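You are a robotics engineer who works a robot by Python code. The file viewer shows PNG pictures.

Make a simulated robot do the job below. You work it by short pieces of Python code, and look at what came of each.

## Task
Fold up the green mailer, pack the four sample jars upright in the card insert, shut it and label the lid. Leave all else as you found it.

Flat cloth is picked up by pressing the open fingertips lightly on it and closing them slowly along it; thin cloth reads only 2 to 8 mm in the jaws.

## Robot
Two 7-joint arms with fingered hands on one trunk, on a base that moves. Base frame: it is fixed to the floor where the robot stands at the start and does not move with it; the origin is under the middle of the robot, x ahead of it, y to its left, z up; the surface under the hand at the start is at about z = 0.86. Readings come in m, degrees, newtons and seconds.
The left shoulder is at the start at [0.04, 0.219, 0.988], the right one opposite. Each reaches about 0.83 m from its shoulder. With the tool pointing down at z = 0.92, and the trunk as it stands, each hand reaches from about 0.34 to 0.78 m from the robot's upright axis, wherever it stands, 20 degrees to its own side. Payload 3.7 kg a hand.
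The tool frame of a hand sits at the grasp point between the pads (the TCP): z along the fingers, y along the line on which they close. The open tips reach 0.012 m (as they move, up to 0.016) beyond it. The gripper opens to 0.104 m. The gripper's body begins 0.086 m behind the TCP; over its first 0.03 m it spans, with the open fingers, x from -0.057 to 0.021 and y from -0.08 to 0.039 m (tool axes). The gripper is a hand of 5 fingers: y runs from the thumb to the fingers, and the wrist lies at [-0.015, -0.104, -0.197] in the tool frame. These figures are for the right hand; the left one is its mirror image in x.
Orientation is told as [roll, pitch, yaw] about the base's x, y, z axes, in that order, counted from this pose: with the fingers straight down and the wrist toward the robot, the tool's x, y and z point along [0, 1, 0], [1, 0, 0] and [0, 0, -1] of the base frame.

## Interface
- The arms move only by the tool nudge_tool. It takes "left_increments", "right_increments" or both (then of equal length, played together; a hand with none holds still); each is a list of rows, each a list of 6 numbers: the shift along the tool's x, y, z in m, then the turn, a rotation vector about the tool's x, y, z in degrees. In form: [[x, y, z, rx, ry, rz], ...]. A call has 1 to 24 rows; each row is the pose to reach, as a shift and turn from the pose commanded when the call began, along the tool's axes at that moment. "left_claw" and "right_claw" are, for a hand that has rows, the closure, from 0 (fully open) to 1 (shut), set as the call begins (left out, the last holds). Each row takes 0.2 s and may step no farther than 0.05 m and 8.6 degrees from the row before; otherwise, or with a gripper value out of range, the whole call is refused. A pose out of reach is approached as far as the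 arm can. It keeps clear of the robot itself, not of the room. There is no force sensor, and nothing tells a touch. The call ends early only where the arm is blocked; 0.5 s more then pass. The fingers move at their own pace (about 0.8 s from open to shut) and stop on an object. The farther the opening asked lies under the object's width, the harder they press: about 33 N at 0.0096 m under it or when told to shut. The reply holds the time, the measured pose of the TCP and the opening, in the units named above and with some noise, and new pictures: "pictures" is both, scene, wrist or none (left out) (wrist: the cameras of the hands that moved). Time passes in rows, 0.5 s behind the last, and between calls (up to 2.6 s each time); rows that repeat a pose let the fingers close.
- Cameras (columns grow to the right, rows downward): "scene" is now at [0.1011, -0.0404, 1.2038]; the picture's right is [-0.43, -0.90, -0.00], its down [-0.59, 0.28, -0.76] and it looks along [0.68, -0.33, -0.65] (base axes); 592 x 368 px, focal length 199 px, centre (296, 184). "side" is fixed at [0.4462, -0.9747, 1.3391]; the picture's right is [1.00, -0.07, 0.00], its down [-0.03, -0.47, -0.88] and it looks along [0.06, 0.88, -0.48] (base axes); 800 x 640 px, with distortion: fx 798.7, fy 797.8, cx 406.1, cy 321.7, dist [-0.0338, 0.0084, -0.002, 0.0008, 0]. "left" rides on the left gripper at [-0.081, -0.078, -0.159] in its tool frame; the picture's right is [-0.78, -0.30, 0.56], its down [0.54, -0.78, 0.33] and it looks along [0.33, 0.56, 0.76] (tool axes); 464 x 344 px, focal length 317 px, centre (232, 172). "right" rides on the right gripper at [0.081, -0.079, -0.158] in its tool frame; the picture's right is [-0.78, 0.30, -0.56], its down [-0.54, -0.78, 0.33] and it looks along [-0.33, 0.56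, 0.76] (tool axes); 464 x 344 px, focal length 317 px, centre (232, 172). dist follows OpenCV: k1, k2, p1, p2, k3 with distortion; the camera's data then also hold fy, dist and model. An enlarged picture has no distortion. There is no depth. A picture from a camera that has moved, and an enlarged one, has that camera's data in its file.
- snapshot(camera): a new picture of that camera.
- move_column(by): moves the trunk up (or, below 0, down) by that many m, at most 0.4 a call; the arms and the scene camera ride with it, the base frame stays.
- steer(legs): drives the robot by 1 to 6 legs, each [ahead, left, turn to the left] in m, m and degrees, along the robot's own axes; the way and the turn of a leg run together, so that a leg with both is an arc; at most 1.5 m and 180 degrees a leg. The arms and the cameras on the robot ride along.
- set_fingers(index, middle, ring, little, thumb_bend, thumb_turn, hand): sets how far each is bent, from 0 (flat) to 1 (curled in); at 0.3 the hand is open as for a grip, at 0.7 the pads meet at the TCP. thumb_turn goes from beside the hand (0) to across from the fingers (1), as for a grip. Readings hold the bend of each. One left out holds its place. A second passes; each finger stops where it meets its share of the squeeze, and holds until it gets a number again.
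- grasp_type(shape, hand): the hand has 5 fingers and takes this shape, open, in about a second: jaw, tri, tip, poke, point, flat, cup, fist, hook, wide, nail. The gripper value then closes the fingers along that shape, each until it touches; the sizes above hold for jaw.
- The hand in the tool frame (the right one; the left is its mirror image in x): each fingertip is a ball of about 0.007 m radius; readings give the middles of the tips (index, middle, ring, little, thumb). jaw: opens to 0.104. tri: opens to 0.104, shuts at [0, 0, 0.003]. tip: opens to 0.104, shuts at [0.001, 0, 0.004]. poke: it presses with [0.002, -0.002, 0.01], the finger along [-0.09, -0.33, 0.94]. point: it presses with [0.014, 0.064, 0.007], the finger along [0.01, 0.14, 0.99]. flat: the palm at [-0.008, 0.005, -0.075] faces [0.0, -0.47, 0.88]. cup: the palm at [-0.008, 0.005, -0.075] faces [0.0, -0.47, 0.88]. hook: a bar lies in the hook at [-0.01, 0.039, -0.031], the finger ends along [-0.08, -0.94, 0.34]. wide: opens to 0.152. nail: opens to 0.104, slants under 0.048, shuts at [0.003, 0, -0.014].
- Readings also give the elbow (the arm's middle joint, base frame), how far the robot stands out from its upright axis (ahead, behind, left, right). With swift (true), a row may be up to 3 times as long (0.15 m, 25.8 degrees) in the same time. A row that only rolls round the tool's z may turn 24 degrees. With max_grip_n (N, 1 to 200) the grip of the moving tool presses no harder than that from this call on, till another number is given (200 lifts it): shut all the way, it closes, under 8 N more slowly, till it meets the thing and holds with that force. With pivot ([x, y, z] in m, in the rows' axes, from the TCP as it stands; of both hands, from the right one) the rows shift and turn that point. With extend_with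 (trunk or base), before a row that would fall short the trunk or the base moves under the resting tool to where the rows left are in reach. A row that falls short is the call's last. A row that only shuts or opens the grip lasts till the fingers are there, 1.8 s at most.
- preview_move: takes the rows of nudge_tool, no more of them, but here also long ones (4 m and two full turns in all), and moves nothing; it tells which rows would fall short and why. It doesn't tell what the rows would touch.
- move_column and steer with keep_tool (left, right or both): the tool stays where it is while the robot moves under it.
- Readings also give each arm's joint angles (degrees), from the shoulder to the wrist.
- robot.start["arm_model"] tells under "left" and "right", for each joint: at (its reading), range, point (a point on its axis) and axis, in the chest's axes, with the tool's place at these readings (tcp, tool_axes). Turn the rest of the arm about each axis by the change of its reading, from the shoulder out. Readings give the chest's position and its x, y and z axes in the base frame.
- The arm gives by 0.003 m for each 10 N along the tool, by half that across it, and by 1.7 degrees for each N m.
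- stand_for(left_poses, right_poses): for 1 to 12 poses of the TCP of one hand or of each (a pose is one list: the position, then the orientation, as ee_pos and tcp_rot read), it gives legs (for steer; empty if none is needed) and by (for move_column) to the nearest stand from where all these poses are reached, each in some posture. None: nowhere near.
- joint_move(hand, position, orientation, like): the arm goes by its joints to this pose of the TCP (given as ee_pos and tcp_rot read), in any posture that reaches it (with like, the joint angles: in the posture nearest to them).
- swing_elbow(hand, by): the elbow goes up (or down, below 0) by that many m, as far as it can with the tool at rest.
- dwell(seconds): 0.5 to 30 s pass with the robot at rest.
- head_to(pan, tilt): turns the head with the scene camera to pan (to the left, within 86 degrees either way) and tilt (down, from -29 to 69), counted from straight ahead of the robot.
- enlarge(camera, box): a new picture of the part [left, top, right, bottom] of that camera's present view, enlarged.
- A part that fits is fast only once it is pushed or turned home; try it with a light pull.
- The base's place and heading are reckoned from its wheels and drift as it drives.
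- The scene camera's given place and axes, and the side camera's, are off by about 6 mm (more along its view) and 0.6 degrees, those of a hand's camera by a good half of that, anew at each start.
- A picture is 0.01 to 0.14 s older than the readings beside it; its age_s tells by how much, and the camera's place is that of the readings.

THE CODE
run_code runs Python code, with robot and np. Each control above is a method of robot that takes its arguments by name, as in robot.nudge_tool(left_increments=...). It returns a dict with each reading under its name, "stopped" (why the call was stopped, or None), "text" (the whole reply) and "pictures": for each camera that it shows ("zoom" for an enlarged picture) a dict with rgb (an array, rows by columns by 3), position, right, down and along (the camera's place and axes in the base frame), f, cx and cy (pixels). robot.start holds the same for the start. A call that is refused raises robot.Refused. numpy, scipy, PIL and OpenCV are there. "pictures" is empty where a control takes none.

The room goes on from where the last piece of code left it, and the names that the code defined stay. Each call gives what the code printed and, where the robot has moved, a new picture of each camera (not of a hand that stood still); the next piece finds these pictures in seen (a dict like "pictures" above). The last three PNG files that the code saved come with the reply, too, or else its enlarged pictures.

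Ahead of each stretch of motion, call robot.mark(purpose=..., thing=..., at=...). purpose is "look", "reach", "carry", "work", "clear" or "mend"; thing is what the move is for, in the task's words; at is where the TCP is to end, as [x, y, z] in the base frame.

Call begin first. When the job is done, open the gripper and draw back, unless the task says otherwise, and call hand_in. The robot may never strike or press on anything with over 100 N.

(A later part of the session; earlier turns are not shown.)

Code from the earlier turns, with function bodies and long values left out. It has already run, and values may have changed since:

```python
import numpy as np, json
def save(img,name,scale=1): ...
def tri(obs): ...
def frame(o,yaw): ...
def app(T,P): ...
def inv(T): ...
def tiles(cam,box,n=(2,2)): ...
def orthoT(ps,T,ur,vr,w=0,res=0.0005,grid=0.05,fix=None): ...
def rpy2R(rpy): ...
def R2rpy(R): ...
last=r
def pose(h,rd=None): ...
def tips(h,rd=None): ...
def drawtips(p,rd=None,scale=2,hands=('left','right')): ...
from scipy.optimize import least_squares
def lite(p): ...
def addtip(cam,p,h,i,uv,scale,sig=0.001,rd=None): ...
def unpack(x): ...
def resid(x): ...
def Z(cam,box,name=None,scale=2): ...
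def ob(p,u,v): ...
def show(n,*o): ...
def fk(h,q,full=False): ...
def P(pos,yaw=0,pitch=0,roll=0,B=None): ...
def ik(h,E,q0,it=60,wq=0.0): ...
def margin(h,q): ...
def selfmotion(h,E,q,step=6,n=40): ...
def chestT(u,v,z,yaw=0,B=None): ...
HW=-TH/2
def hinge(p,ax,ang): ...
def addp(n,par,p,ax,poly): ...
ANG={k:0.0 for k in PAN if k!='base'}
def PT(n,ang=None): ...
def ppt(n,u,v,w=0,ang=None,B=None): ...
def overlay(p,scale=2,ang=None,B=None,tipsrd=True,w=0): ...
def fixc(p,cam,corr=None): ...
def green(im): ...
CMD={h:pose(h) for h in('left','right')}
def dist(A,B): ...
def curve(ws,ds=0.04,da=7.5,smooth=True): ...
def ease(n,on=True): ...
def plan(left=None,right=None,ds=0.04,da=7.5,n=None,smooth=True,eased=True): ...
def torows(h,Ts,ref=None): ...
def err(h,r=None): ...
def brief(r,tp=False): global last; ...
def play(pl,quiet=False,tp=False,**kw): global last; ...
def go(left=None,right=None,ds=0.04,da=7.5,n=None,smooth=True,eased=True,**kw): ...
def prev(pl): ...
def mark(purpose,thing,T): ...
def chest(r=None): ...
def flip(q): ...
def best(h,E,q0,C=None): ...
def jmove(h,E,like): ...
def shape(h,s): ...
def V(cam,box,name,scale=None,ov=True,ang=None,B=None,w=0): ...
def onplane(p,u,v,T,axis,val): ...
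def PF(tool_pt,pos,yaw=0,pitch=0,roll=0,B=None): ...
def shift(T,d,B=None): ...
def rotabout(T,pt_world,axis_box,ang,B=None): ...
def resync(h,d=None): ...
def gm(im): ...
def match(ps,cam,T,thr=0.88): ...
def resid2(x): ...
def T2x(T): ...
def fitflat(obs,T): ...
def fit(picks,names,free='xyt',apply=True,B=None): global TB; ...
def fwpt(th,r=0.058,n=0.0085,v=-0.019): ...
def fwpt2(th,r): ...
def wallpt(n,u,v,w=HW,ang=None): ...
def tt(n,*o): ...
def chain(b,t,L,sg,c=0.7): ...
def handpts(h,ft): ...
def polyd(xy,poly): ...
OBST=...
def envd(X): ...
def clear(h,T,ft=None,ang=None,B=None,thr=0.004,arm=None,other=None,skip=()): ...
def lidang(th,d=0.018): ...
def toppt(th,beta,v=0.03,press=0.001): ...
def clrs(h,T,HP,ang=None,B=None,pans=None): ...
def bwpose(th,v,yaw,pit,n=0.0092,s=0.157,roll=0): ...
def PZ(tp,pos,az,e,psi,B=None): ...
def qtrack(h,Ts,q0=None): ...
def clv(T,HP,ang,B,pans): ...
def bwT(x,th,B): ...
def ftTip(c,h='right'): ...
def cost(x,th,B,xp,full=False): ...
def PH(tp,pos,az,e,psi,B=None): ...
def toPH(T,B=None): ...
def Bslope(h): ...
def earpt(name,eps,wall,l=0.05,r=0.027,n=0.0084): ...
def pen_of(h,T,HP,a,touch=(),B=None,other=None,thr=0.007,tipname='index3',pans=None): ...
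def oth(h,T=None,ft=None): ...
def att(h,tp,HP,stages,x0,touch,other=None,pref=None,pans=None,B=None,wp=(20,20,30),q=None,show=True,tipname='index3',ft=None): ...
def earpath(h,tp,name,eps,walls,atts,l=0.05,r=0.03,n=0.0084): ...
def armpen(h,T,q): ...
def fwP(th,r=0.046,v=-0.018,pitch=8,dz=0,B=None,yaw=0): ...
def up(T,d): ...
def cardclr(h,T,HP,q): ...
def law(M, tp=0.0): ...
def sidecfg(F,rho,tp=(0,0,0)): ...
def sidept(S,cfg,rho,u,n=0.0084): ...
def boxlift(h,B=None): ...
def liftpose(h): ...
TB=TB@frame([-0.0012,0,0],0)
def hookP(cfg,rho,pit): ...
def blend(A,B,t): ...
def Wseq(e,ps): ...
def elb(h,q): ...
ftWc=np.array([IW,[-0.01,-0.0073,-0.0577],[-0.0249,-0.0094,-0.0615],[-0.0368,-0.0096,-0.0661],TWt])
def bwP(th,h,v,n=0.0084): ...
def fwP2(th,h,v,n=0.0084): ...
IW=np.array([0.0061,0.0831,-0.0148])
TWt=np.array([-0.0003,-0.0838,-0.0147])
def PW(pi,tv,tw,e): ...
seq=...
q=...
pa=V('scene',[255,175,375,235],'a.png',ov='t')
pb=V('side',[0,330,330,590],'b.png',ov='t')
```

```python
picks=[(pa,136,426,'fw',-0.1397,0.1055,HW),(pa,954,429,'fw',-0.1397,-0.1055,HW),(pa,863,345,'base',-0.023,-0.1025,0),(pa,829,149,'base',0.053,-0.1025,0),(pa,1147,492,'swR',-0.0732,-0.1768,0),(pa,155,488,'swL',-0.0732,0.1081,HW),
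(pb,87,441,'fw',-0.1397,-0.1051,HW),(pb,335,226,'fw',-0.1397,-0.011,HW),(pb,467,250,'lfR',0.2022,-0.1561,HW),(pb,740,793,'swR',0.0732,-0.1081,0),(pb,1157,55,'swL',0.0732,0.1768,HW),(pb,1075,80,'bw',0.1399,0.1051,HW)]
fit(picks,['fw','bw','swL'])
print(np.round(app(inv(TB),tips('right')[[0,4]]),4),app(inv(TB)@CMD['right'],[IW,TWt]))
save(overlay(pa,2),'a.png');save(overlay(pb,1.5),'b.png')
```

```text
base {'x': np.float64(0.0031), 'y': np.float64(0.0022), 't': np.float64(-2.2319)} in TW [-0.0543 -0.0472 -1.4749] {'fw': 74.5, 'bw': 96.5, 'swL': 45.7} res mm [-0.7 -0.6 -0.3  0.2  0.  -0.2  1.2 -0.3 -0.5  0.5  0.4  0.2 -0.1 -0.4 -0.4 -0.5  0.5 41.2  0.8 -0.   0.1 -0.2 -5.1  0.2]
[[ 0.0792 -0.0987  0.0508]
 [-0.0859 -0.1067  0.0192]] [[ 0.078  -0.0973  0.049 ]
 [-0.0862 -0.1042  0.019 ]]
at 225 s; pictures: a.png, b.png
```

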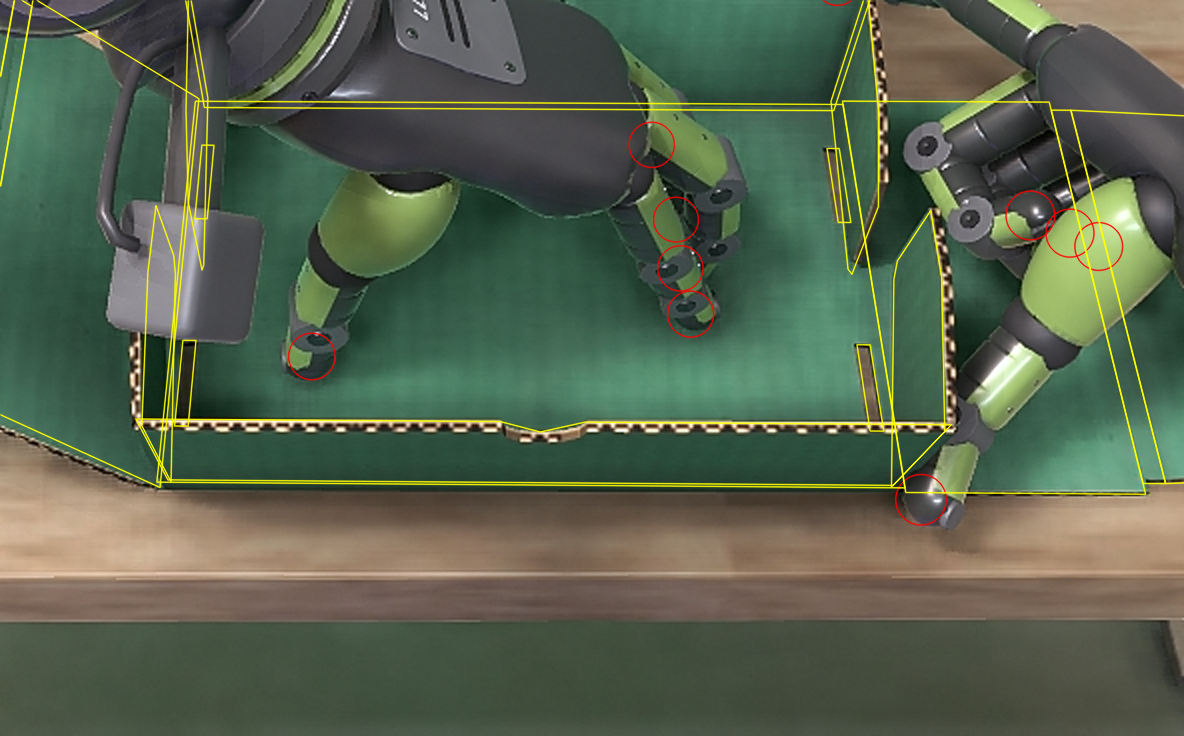

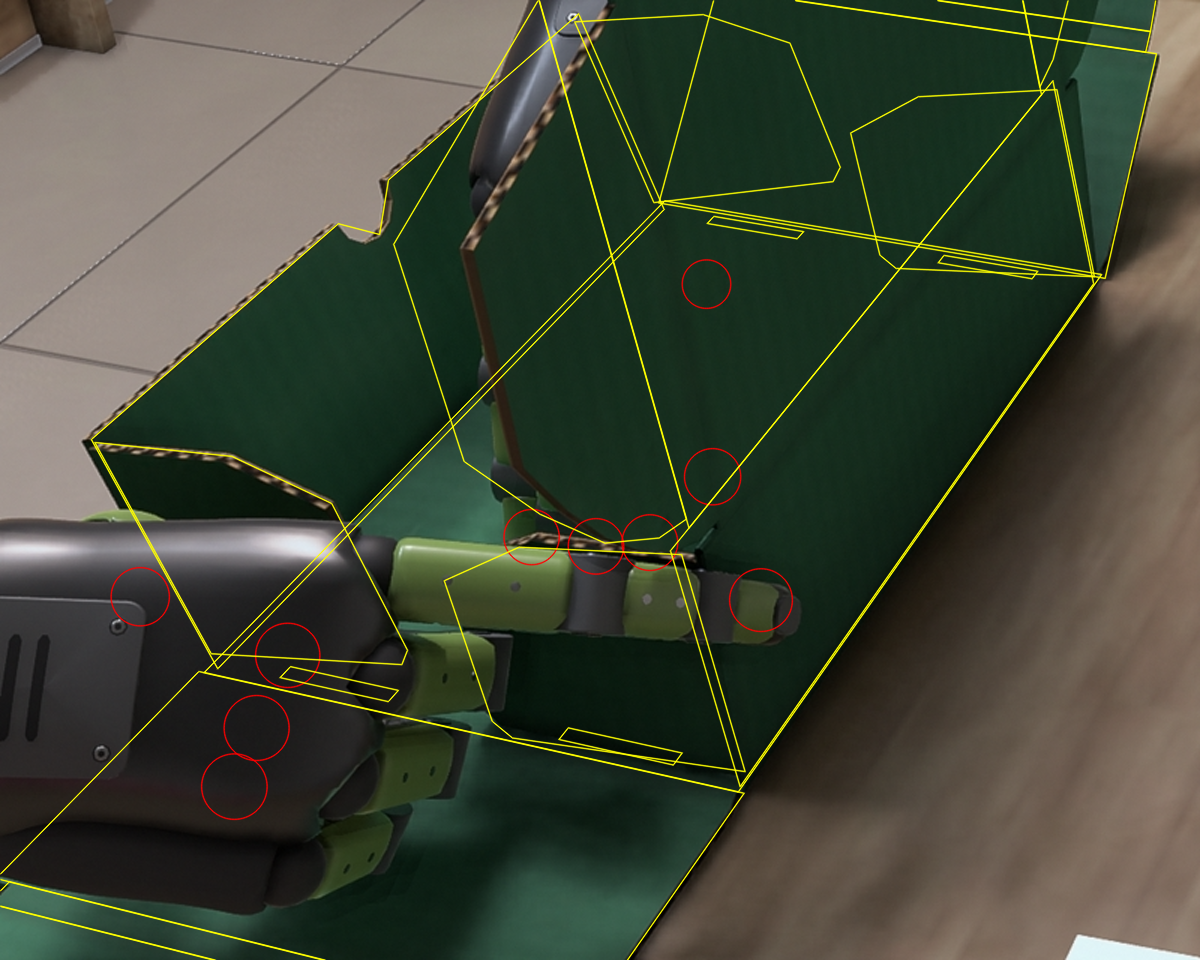

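```python
picks[8]=(pb,467,250,'lfR',0.2523,-0.1561,HW)
fit(picks,['fw','bw','swL'])
print(np.round(app(inv(TB),tips('right')[[0,4]]),4),app(inv(TB)@CMD['right'],[IW,TWt]))
V('scene',[330,195,380,228],'a.png')
V('right',[130,250,260,344],'b.png')
V('left',[100,0,464,200],'c.png')
```

```text
base {'x': np.float64(-0.0002), 'y': np.float64(0.0), 't': np.float64(0.1103)} in TW [-0.0544 -0.0471 -1.3646] {'fw': 74.6, 'bw': 91.9, 'swL': 44.9} res mm [-0.5 -0.4 -0.1 -0.   0.  -0.2  1.  -0.4 -0.4  0.4  0.5  0.5 -0.1 -0.3 -0.5 -0.5  0.1  0.3  0.9 -0.2  0.  -0.1 -0.4  0.4]
[[ 0.0792 -0.0989  0.0508]
 [-0.0859 -0.1066  0.0192]] [[ 0.0779 -0.0974  0.049 ]
 [-0.0862 -0.104   0.019 ]]
at 229 s; pictures: a.png, b.png, c.png
```

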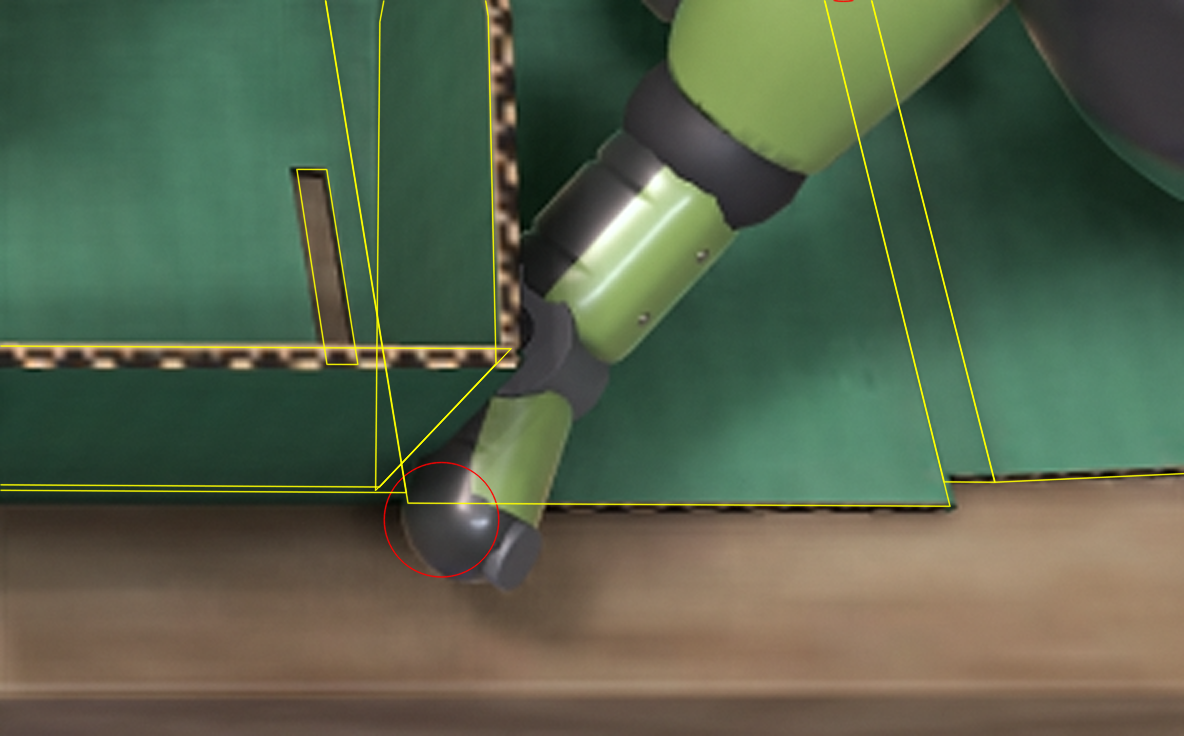

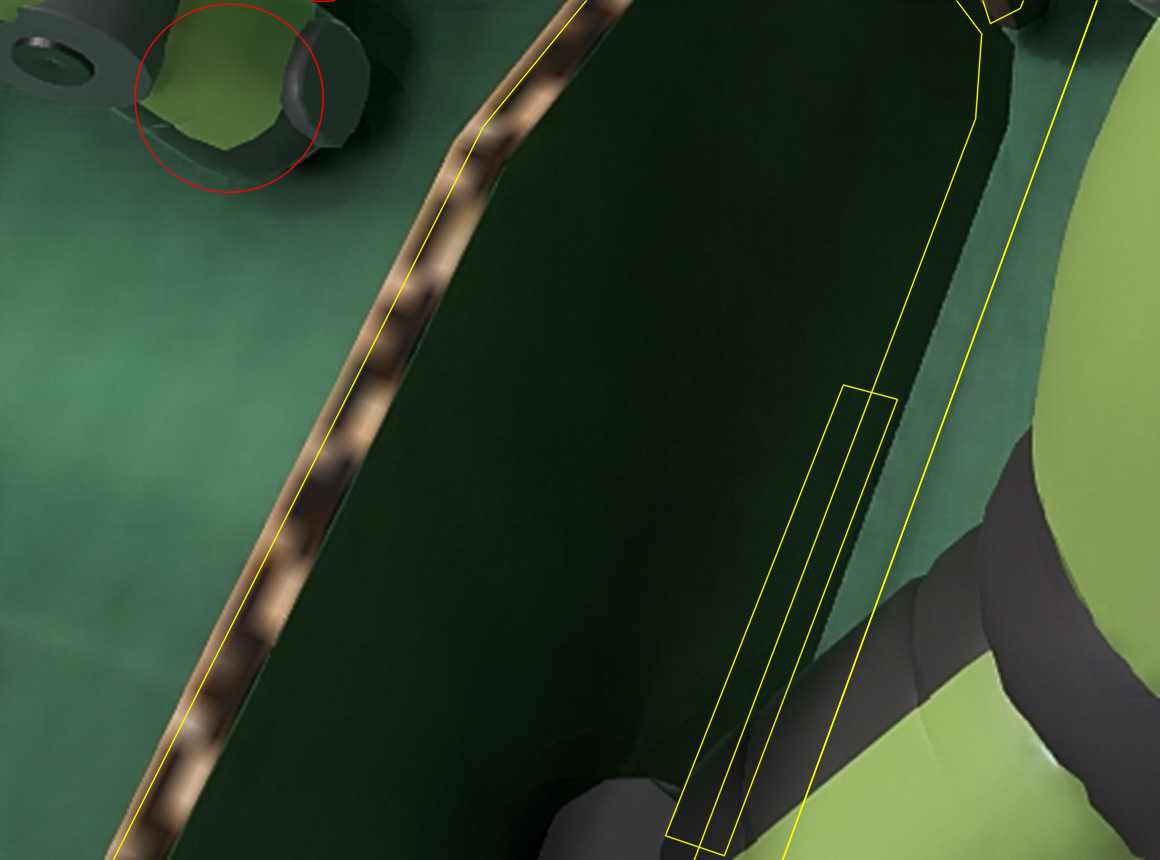

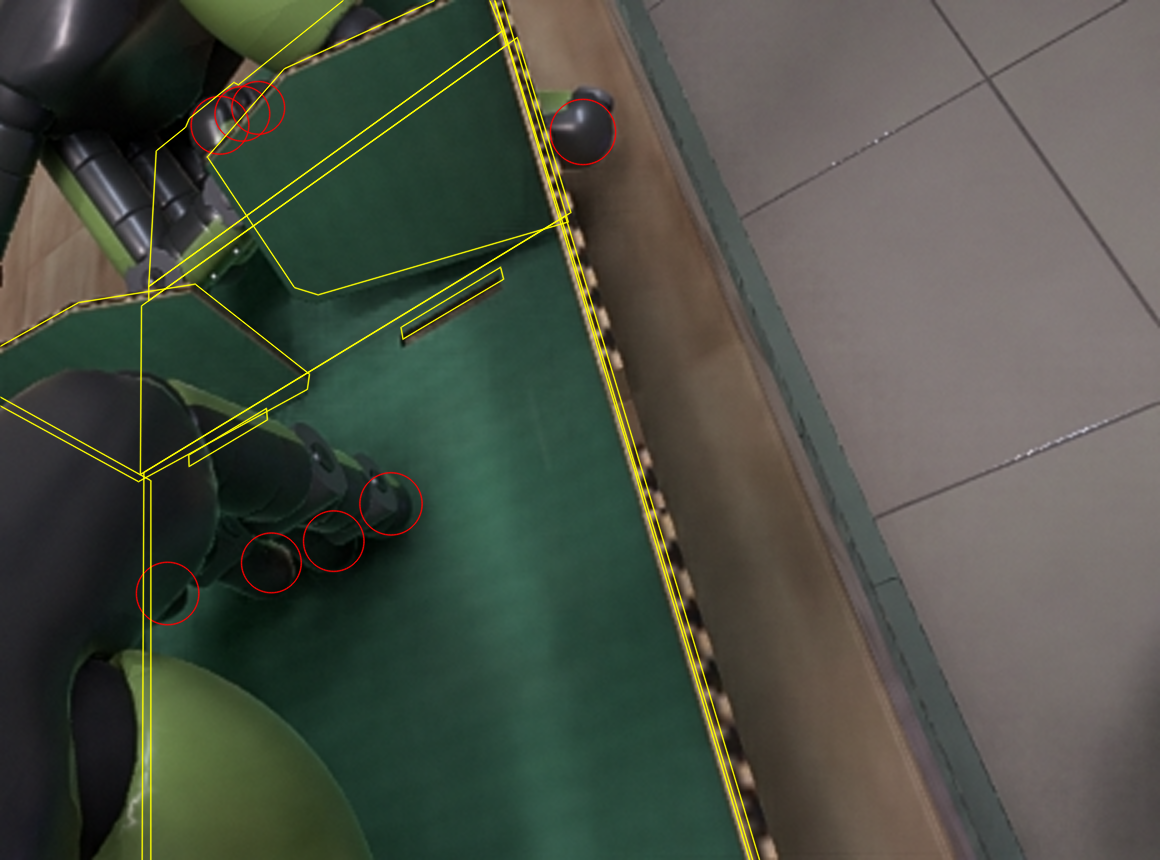

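```python
def thumbtip(b):
    B=[0,0.02,0.3,0.5,0.7];return np.array([0,np.interp(b,B,[-0.0838,-0.076,-0.06,-0.034,-0.008]),np.interp(b,B,[-0.0147,-0.006,0.002,0.004,0.003])])
TK=thumbtip(0.45);ftK=ftWc.copy();ftK[4]=TK
def PK(pi,tv,tw,e):
    s=least_squares(lambda x:(app(inv(TB)@PZ(IW,pi,x[0],e,x[1]),TK)[1:]-[tv,tw])*1000,[90,100]);return PZ(IW,pi,s.x[0],e,s.x[1]),s.x
q=np.array(last['right_joint angles'])
for e in (12,18,24):
  for tw in (0.068,):
    T,x=PK([0.0822,-0.098,0.048],-0.095,tw,e);q,er=ik('right',inv(chest())@T,q)
    print(e,x,np.round(app(inv(TB)@T,[TK,TWt,[-0.015,-0.104,-0.197]]),4).tolist(),np.round(q))
    print('   ',clear('right',T,ftK,{'fw':87,'bw':88},thr=0.008,arm=q,other=('left',pose('left'),None)))
    for b in (0,0.02,0.15,0.3):
        ft=ftWc.copy();ft[4]=thumbtip(b);print('    b',b,np.round(app(inv(TB)@T,ft[4]),4),[s for s in clear('right',T,ft,{'bw':88},thr=0.015).split('; ') if 'thumb' in s])
```

```text
12 [ 99.3233 104.167 ] [[-0.0413, -0.095, 0.068], [-0.0802, -0.1173, 0.0819], [-0.0739, -0.2989, 0.1107]] [ 10.  50. -22. 106. 105. -39.  34.]
    bw:index2+3,index3-1; feR:thumb2+3,thumb3-1; beR:index2+2,index3+0
    b 0 [-0.0802 -0.1172  0.0822] ['fw:thumb3+15', 'feR:thumb3+12']
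    b 0.02 [-0.074  -0.108   0.0785] ['fw:thumb3+12', 'feR:thumb2+12,thumb3+5']
    b 0.15 [-0.0674 -0.1036  0.0759] ['feR:thumb2+7,thumb3+1']
    b 0.3 [-0.0598 -0.0985  0.073 ] ['feR:thumb2+2,thumb3-3']
18 [100.6391 105.4159] [[-0.0413, -0.095, 0.068], [-0.0798, -0.1163, 0.0843], [-0.0703, -0.2937, 0.1323]] [ 14.  53. -26. 109.  99. -40.  41.]
    bw:index2+2,index3-1; feR:thumb2+4,thumb3+0; beR:index2+2,index3+0
    b 0 [-0.0797 -0.1162  0.0846] ['feR:thumb3+14']
    b 0.02 [-0.0738 -0.1073  0.0799] ['fw:thumb3+13', 'feR:thumb2+13,thumb3+6']
    b 0.15 [-0.0673 -0.1031  0.0769] ['feR:thumb2+8,thumb3+2']
    b 0.3 [-0.0598 -0.0983  0.0734] ['feR:thumb2+3,thumb3-1']
24 [102.1599 106.8743] [[-0.0413, -0.095, 0.068], [-0.0794, -0.1151, 0.0866], [-0.0667, -0.2862, 0.1533]] [ 19.  55. -30. 111.  92. -42.  48.]
    bw:index2+2,index3-1; feR:thumb2+6,thumb3+1; beR:index2+2,index3+1
    b 0 [-0.0793 -0.115   0.0869] []
    b 0.02 [-0.0735 -0.1065  0.0813] ['fw:thumb3+14', 'feR:thumb2+14,thumb3+8']
    b 0.15 [-0.0671 -0.1026  0.0778] ['feR:thumb2+9,thumb3+3']
    b 0.3 [-0.0597 -0.098   0.0738] ['feR:thumb2+4,thumb3-0']
at 229 s; pictures: none, as the robot has not moved
```

```python
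K1,x=PK([0.0822,-0.098,0.048],-0.095,0.0672,18)
K0=PW([0.0805,-0.098,0.049],-0.120,0.040,33)
pl=plan(right=[K0,K1])
for T in pl['right']: print(np.round(app(inv(TB)@T,[IW,TWt]),4).tolist(),clear('right',T,ftWc,{'bw':89},thr=0.005,other=('left',pose('left'),None)))
mark('work','front wall of the mailer, by its right ear',K1)
play(pl,tp=True)
r=robot.set_fingers(thumb_bend=0.45,hand='right');brief(r,True)
ANG.update(bw=88.3,fw=87)
pa=V('scene',[255,155,400,240],'a.png')
pb=V('side',[0,330,330,590],'b.png')
pc=V('right',[100,60,400,344],'c.png')
```

```text
[[0.0788, -0.0986, 0.0488], [-0.0862, -0.1093, 0.0249]] fw:thumb3-1; bw:index2-1,index3-5; feR:thumb3-1; beR:index2-2,index3-4
[[0.0803, -0.0986, 0.0489], [-0.0851, -0.119, 0.0379]] bw:index2+0,index3-3; feR:thumb3+5; beR:index2-1,index3-2
[[0.0815, -0.0996, 0.0484], [-0.0843, -0.1195, 0.0521]] bw:index2+2,index3-1; feR:thumb3+5; beR:index2+2,index3+0
[[0.0821, -0.1001, 0.048], [-0.0828, -0.1187, 0.0667]] bw:index2+4,index3+0; feR:thumb3+4; beR:index2+3,index3+1
[[0.0822, -0.0991, 0.0479], [-0.081, -0.1173, 0.0779]] bw:index2+4,index3+0; beR:index2+3,index3+1
[[0.0822, -0.098, 0.048], [-0.08, -0.1163, 0.0832]] bw:index2+3,index3+0; beR:index2+3,index3+1
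t=231.0 stop=None chest z 1.171
 left [-0.0214  0.0076  0.0094] rpy [  0.4  -1.3 -79.6] err(mm,deg) [ 2.2 -3.5  4.9] [-0.7 -0.5  0.3] gap 0.0925 jaw q [  85.   27. -102.  102.   87.  -38.   -8.] elb [-0.13  0.39  0.28]
    bend [0.31, 0.3, 0.3, 0.31, 0.38, 0.97] tips(tool) [[-0.0062, 0.057, 0.0031], [0.011, 0.0584, 0.0037], [0.0264, 0.0607, -0.0004], [0.0432, 0.0559, -0.0183], [-0.0017, -0.0548, 0.0012]]
    tips(box) [[-0.0172, -0.0496, 0.0075], [-0.0001, -0.0479, 0.0071], [0.0155, -0.0473, 0.0114], [0.0309, -0.0392, 0.0293], [-0.0329, 0.0612, 0.0069]]
 right [-0.0021 -0.0948  0.0577] rpy [71.5 14.2  5.9] err(mm,deg) [-0.4 -0.5 -0.6] [ 0.1 -0.1  0.1] gap 0.1530 fingers q [ 13.  52. -24. 109.  98. -41.  41.] elb [-0.33 -0.43  0.12]
    bend [0.12, 1.0, 1.0, 1.0, 0.0, 1.0] tips(tool) [[0.0046, 0.0833, -0.0162], [-0.0094, -0.0073, -0.0579], [-0.0246, -0.0088, -0.063], [-0.0366, -0.0097, -0.0665], [0.0012, -0.084, -0.0161]]
    tips(box) [[0.082, -0.1002, 0.0465], [-0.0009, -0.1529, 0.0687], [-0.0045, -0.163, 0.0566], [-0.0071, -0.1704, 0.0469], [-0.08, -0.1178, 0.0844]]
t=232.3 stop=None chest z 1.171
 left [-0.0214  0.0074  0.0094] rpy [  0.3  -1.3 -79.4] err(mm,deg) [ 2.3 -3.7  4.9] [-0.7 -0.4  0.5] gap 0.0929 jaw q [  85.   27. -102.  102.   87.  -38.   -8.] elb [-0.13  0.39  0.28]
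    bend [0.31, 0.3, 0.3, 0.31, 0.38, 0.97] tips(tool) [[-0.0062, 0.057, 0.0031], [0.011, 0.0584, 0.0037], [0.0264, 0.0607, -0.0004], [0.0432, 0.0559, -0.0183], [-0.0014, -0.056, 0.0011]]
    tips(box) [[-0.017, -0.0498, 0.0076], [0.0002, -0.048, 0.0071], [0.0157, -0.0474, 0.0113], [0.0312, -0.0392, 0.0292], [-0.033, 0.0622, 0.007]]
 right [-0.0021 -0.0951  0.0578] rpy [71.5 14.2  6. ] err(mm,deg) [-0.4 -0.7 -0.5] [ 0.1 -0.1  0.2] gap 0.1234 fingers q [ 13.  52. -24. 109.  98. -42.  40.] elb [-0.33 -0.43  0.12]
    bend [0.12, 1.0, 1.0, 1.0, 0.34, 0.99] tips(tool) [[0.0046, 0.0833, -0.0162], [-0.0094, -0.0073, -0.0579], [-0.0246, -0.0088, -0.063], [-0.0366, -0.0097, -0.0665], [-0.0131, -0.0526, 0.0013]]
    tips(box) [[0.082, -0.1002, 0.0466], [-0.0008, -0.1531, 0.0688], [-0.0044, -0.1632, 0.0567], [-0.007, -0.1707, 0.047], [-0.0556, -0.1036, 0.0583]]
at 234 s; pictures: scene, right, side, a.png, b.png, c.png
```

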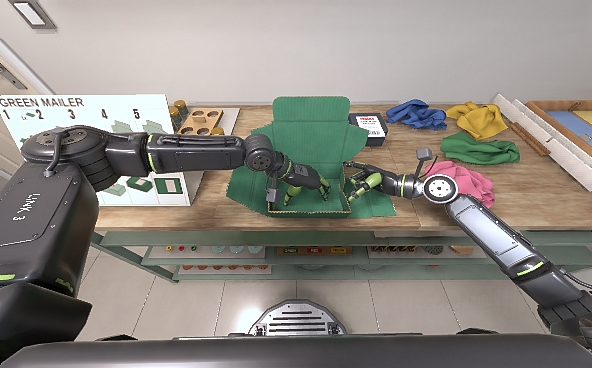

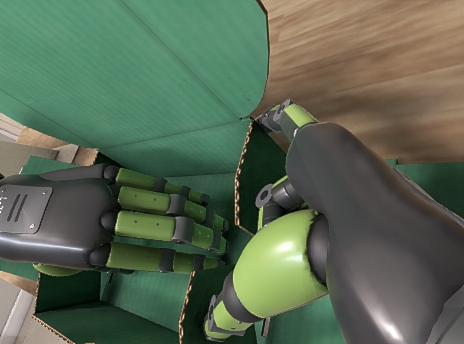

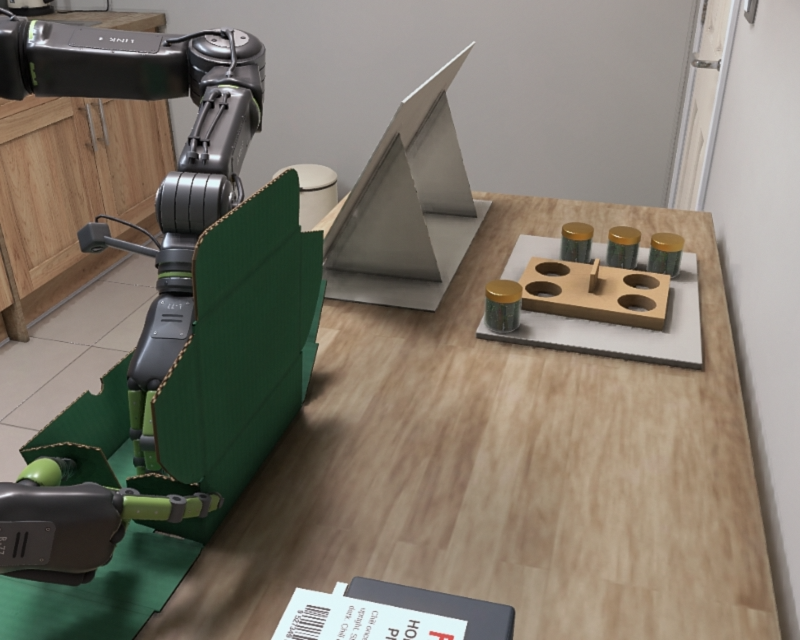

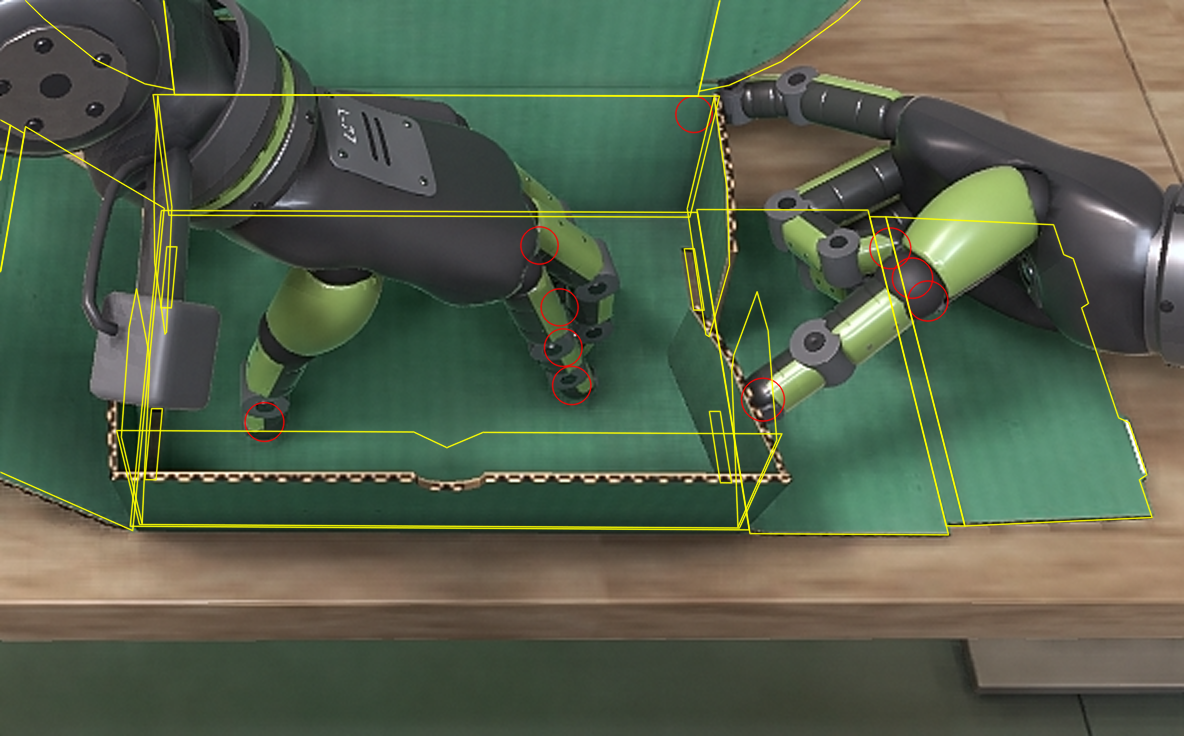

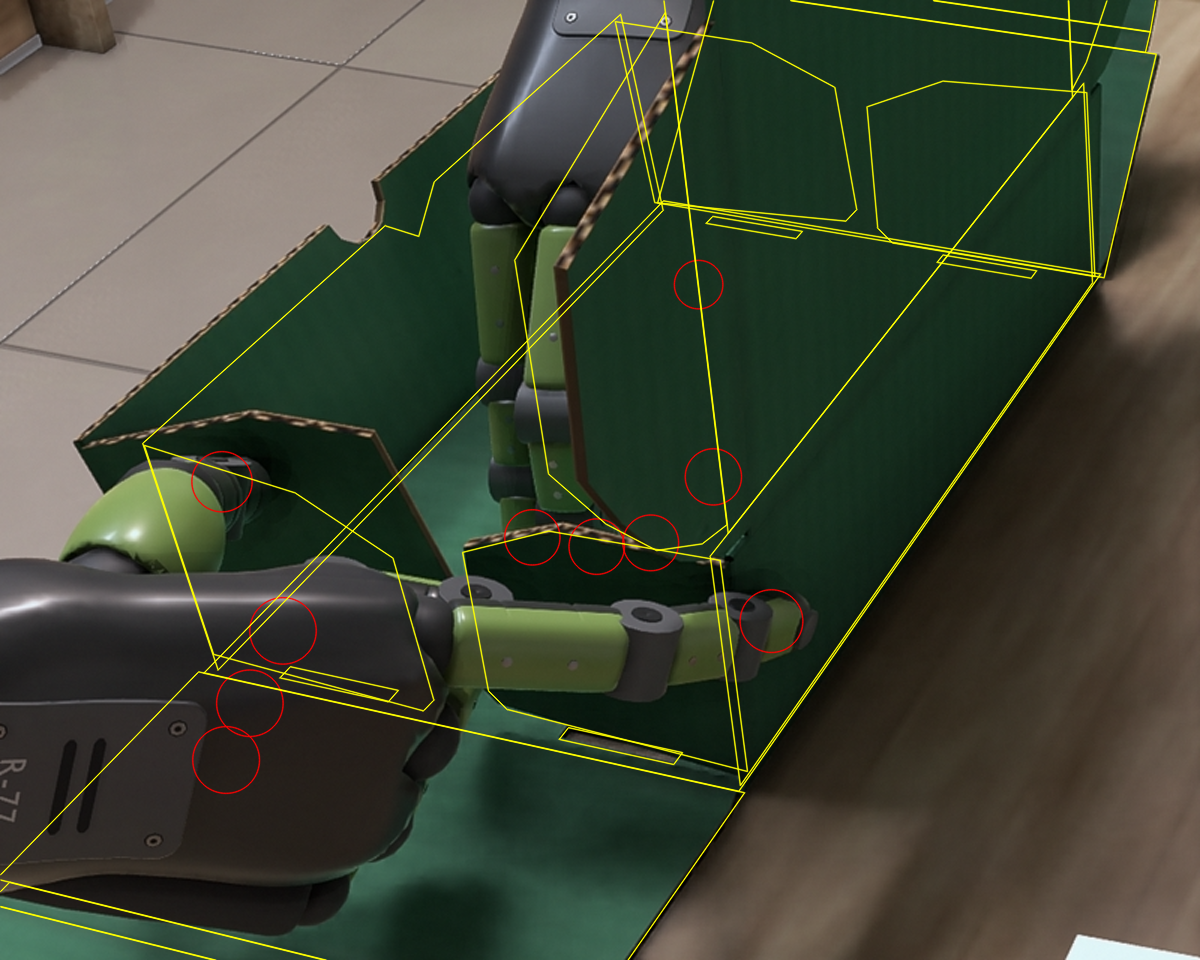

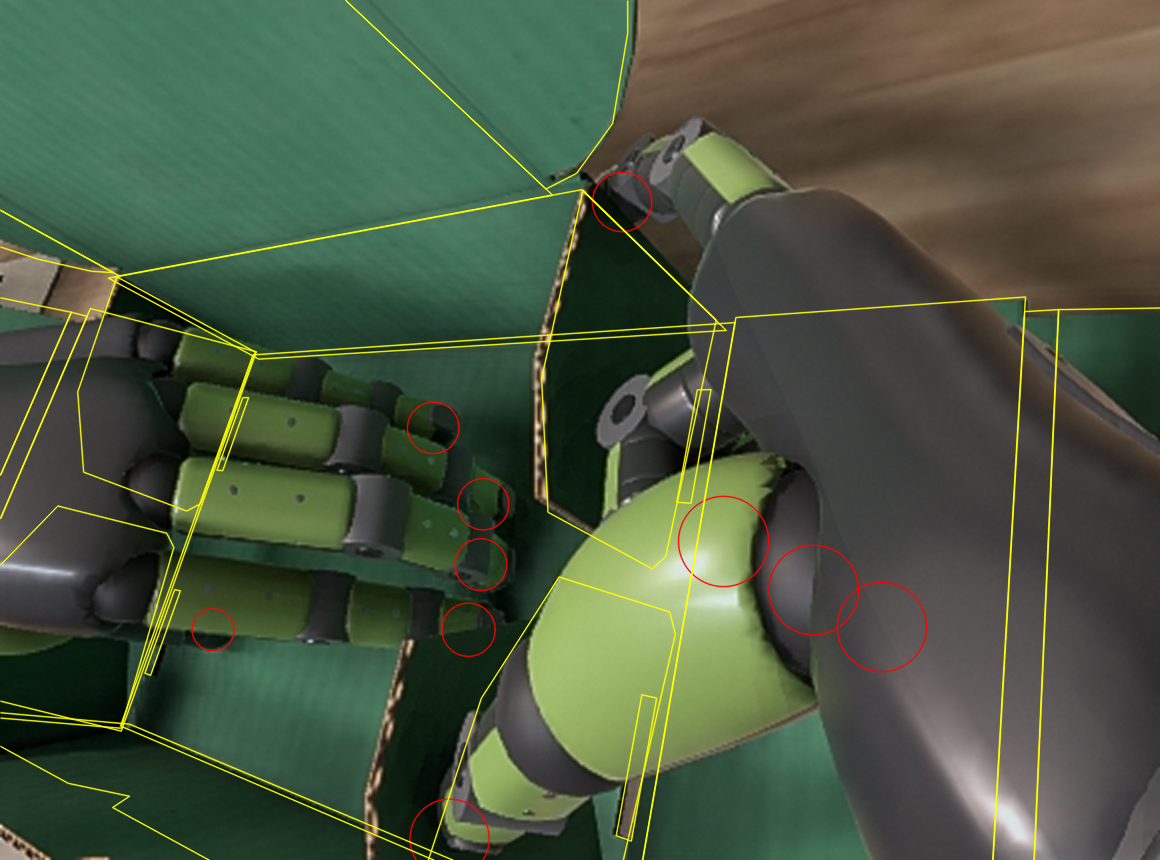

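```python
mark('mend','front right ear of the mailer',CMD['right'])
r=robot.set_fingers(thumb_bend=0.12,thumb_turn=1.0,hand='right');brief(r,True)
ANG.update(bw=84.8,fw=73.5)
pa=V('scene',[300,155,400,235],'a.png')
pb=V('side',[0,330,330,590],'b.png')
```

```text
t=235.3 stop=None chest z 1.171
 left [-0.0213  0.0076  0.0094] rpy [  0.3  -1.3 -79.4] err(mm,deg) [ 2.3 -3.6  4.9] [-0.7 -0.4  0.5] gap 0.0983 jaw q [  85.   27. -102.  102.   87.  -38.   -8.] elb [-0.13  0.39  0.28]
    bend [0.31, 0.3, 0.3, 0.31, 0.33, 0.97] tips(tool) [[-0.0062, 0.057, 0.0031], [0.011, 0.0584, 0.0037], [0.0264, 0.0607, -0.0004], [0.0432, 0.0559, -0.0183], [-0.0002, -0.0599, 0.0025]]
    tips(box) [[-0.0169, -0.0497, 0.0076], [0.0003, -0.0479, 0.0071], [0.0158, -0.0472, 0.0113], [0.0312, -0.0391, 0.0292], [-0.0325, 0.0663, 0.0055]]
 right [-0.002  -0.0947  0.0578] rpy [71.5 14.2  5.9] err(mm,deg) [-0.3 -0.4 -0.5] [ 0.1 -0.1  0.1] gap 0.1436 fingers q [ 13.  52. -24. 109.  98. -41.  41.] elb [-0.34 -0.43  0.11]
    bend [0.12, 1.0, 1.0, 1.0, 0.01, 0.96] tips(tool) [[0.0046, 0.0833, -0.0162], [-0.0094, -0.0073, -0.0579], [-0.0246, -0.0088, -0.063], [-0.0366, -0.0097, -0.0665], [0.002, -0.0741, -0.005]]
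    tips(box) [[0.0821, -0.1, 0.0466], [-0.0008, -0.1528, 0.0688], [-0.0044, -0.1629, 0.0567], [-0.0071, -0.1703, 0.047], [-0.0722, -0.1061, 0.0793]]
at 235 s; pictures: scene, right, side, a.png, b.png
```

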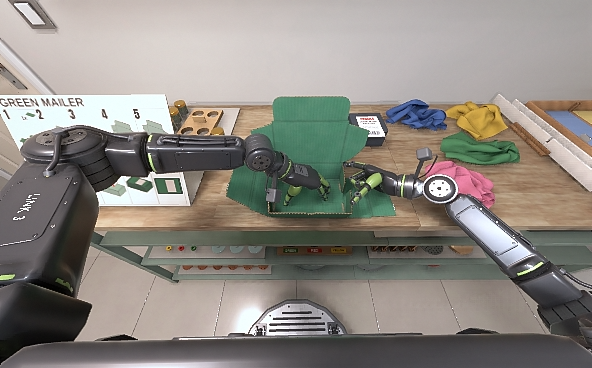

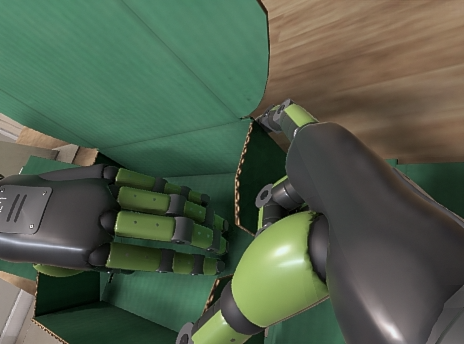

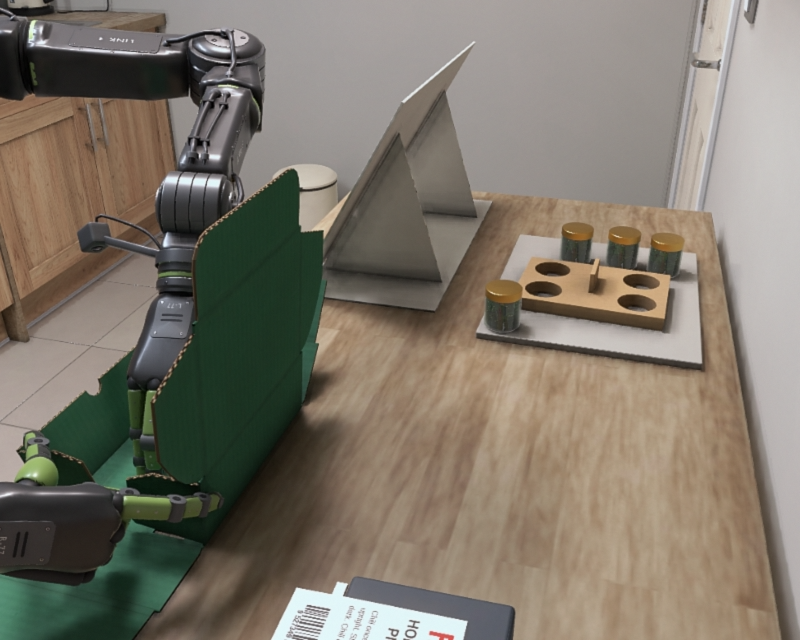

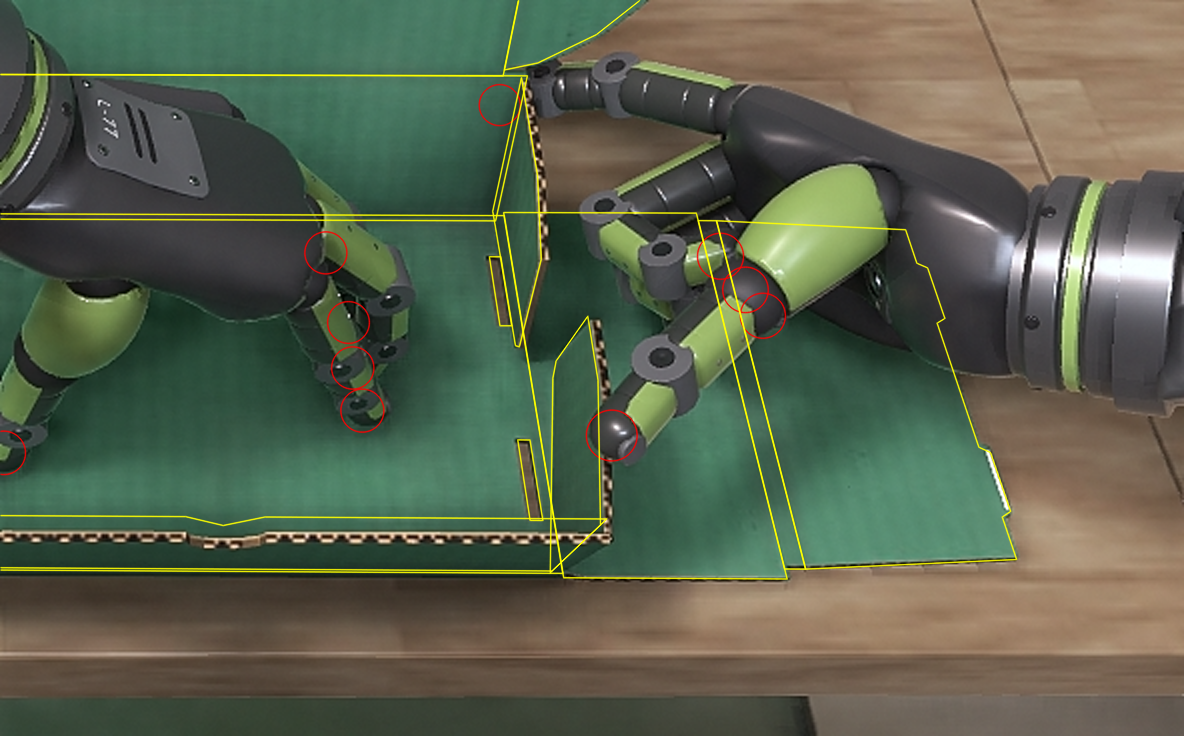

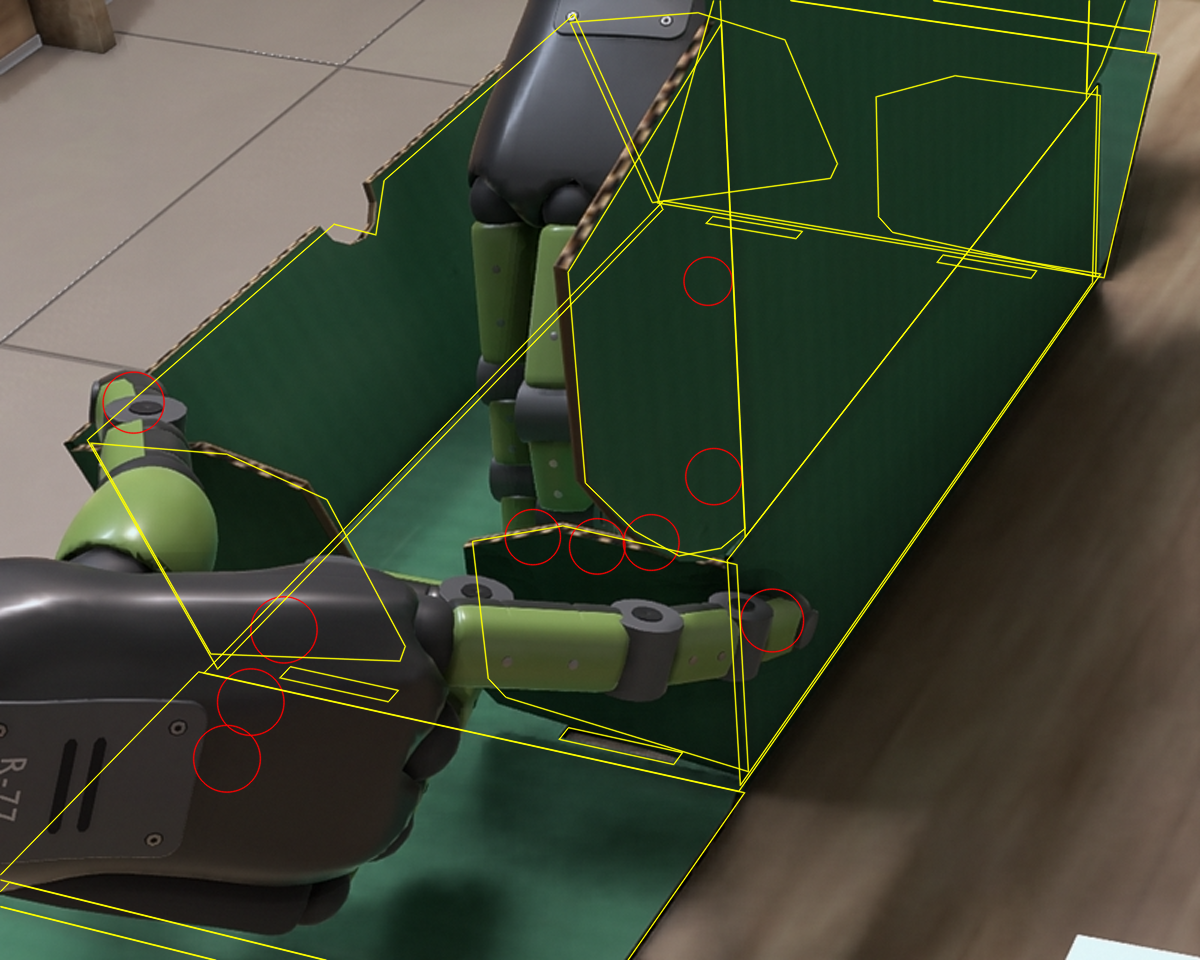

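```python
mark('work','front wall of the mailer, by its right ear',CMD['right'])
r=robot.set_fingers(thumb_bend=0.47,hand='right');brief(r,True)
ANG.update(bw=85,fw=87)
pa=V('scene',[300,155,400,235],'a.png')
pb=V('side',[0,330,330,590],'b.png')
```

```text
t=236.6 stop=None chest z 1.171
 left [-0.0215  0.0075  0.0091] rpy [  0.2  -1.2 -79.5] err(mm,deg) [ 2.1 -3.7  4.6] [-0.7 -0.3  0.4] gap 0.1023 jaw q [  85.   27. -102.  102.   87.  -38.   -8.] elb [-0.12  0.39  0.28]
    bend [0.31, 0.3, 0.3, 0.31, 0.3, 0.97] tips(tool) [[-0.0062, 0.057, 0.0031], [0.011, 0.0584, 0.0037], [0.0264, 0.0607, -0.0004], [0.0432, 0.0559, -0.0183], [-0.0002, -0.0599, 0.0025]]
    tips(box) [[-0.0172, -0.0497, 0.0072], [-0.0, -0.048, 0.0067], [0.0155, -0.0474, 0.0109], [0.031, -0.0393, 0.0287], [-0.0325, 0.0663, 0.0053]]
 right [-0.0015 -0.0964  0.0607] rpy [71.7 14.9  6. ] err(mm,deg) [ 0.2 -2.1  2.4] [0.2 0.7 0.1] gap 0.1338 fingers q [ 14.  52. -24. 109.  98. -42.  42.] elb [-0.33 -0.43  0.12]
    bend [0.13, 1.0, 1.0, 1.0, 0.14, 0.98] tips(tool) [[0.0056, 0.0824, -0.0152], [-0.0094, -0.0073, -0.0579], [-0.0246, -0.0088, -0.063], [-0.0366, -0.0097, -0.0665], [-0.0057, -0.0648, -0.0013]]
    tips(box) [[0.0816, -0.1005, 0.0493], [-0.0001, -0.1545, 0.0715], [-0.0038, -0.1646, 0.0595], [-0.0066, -0.172, 0.0498], [-0.0647, -0.1061, 0.0725]]
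at 237 s; pictures: scene, right, left, side, a.png, b.png
```

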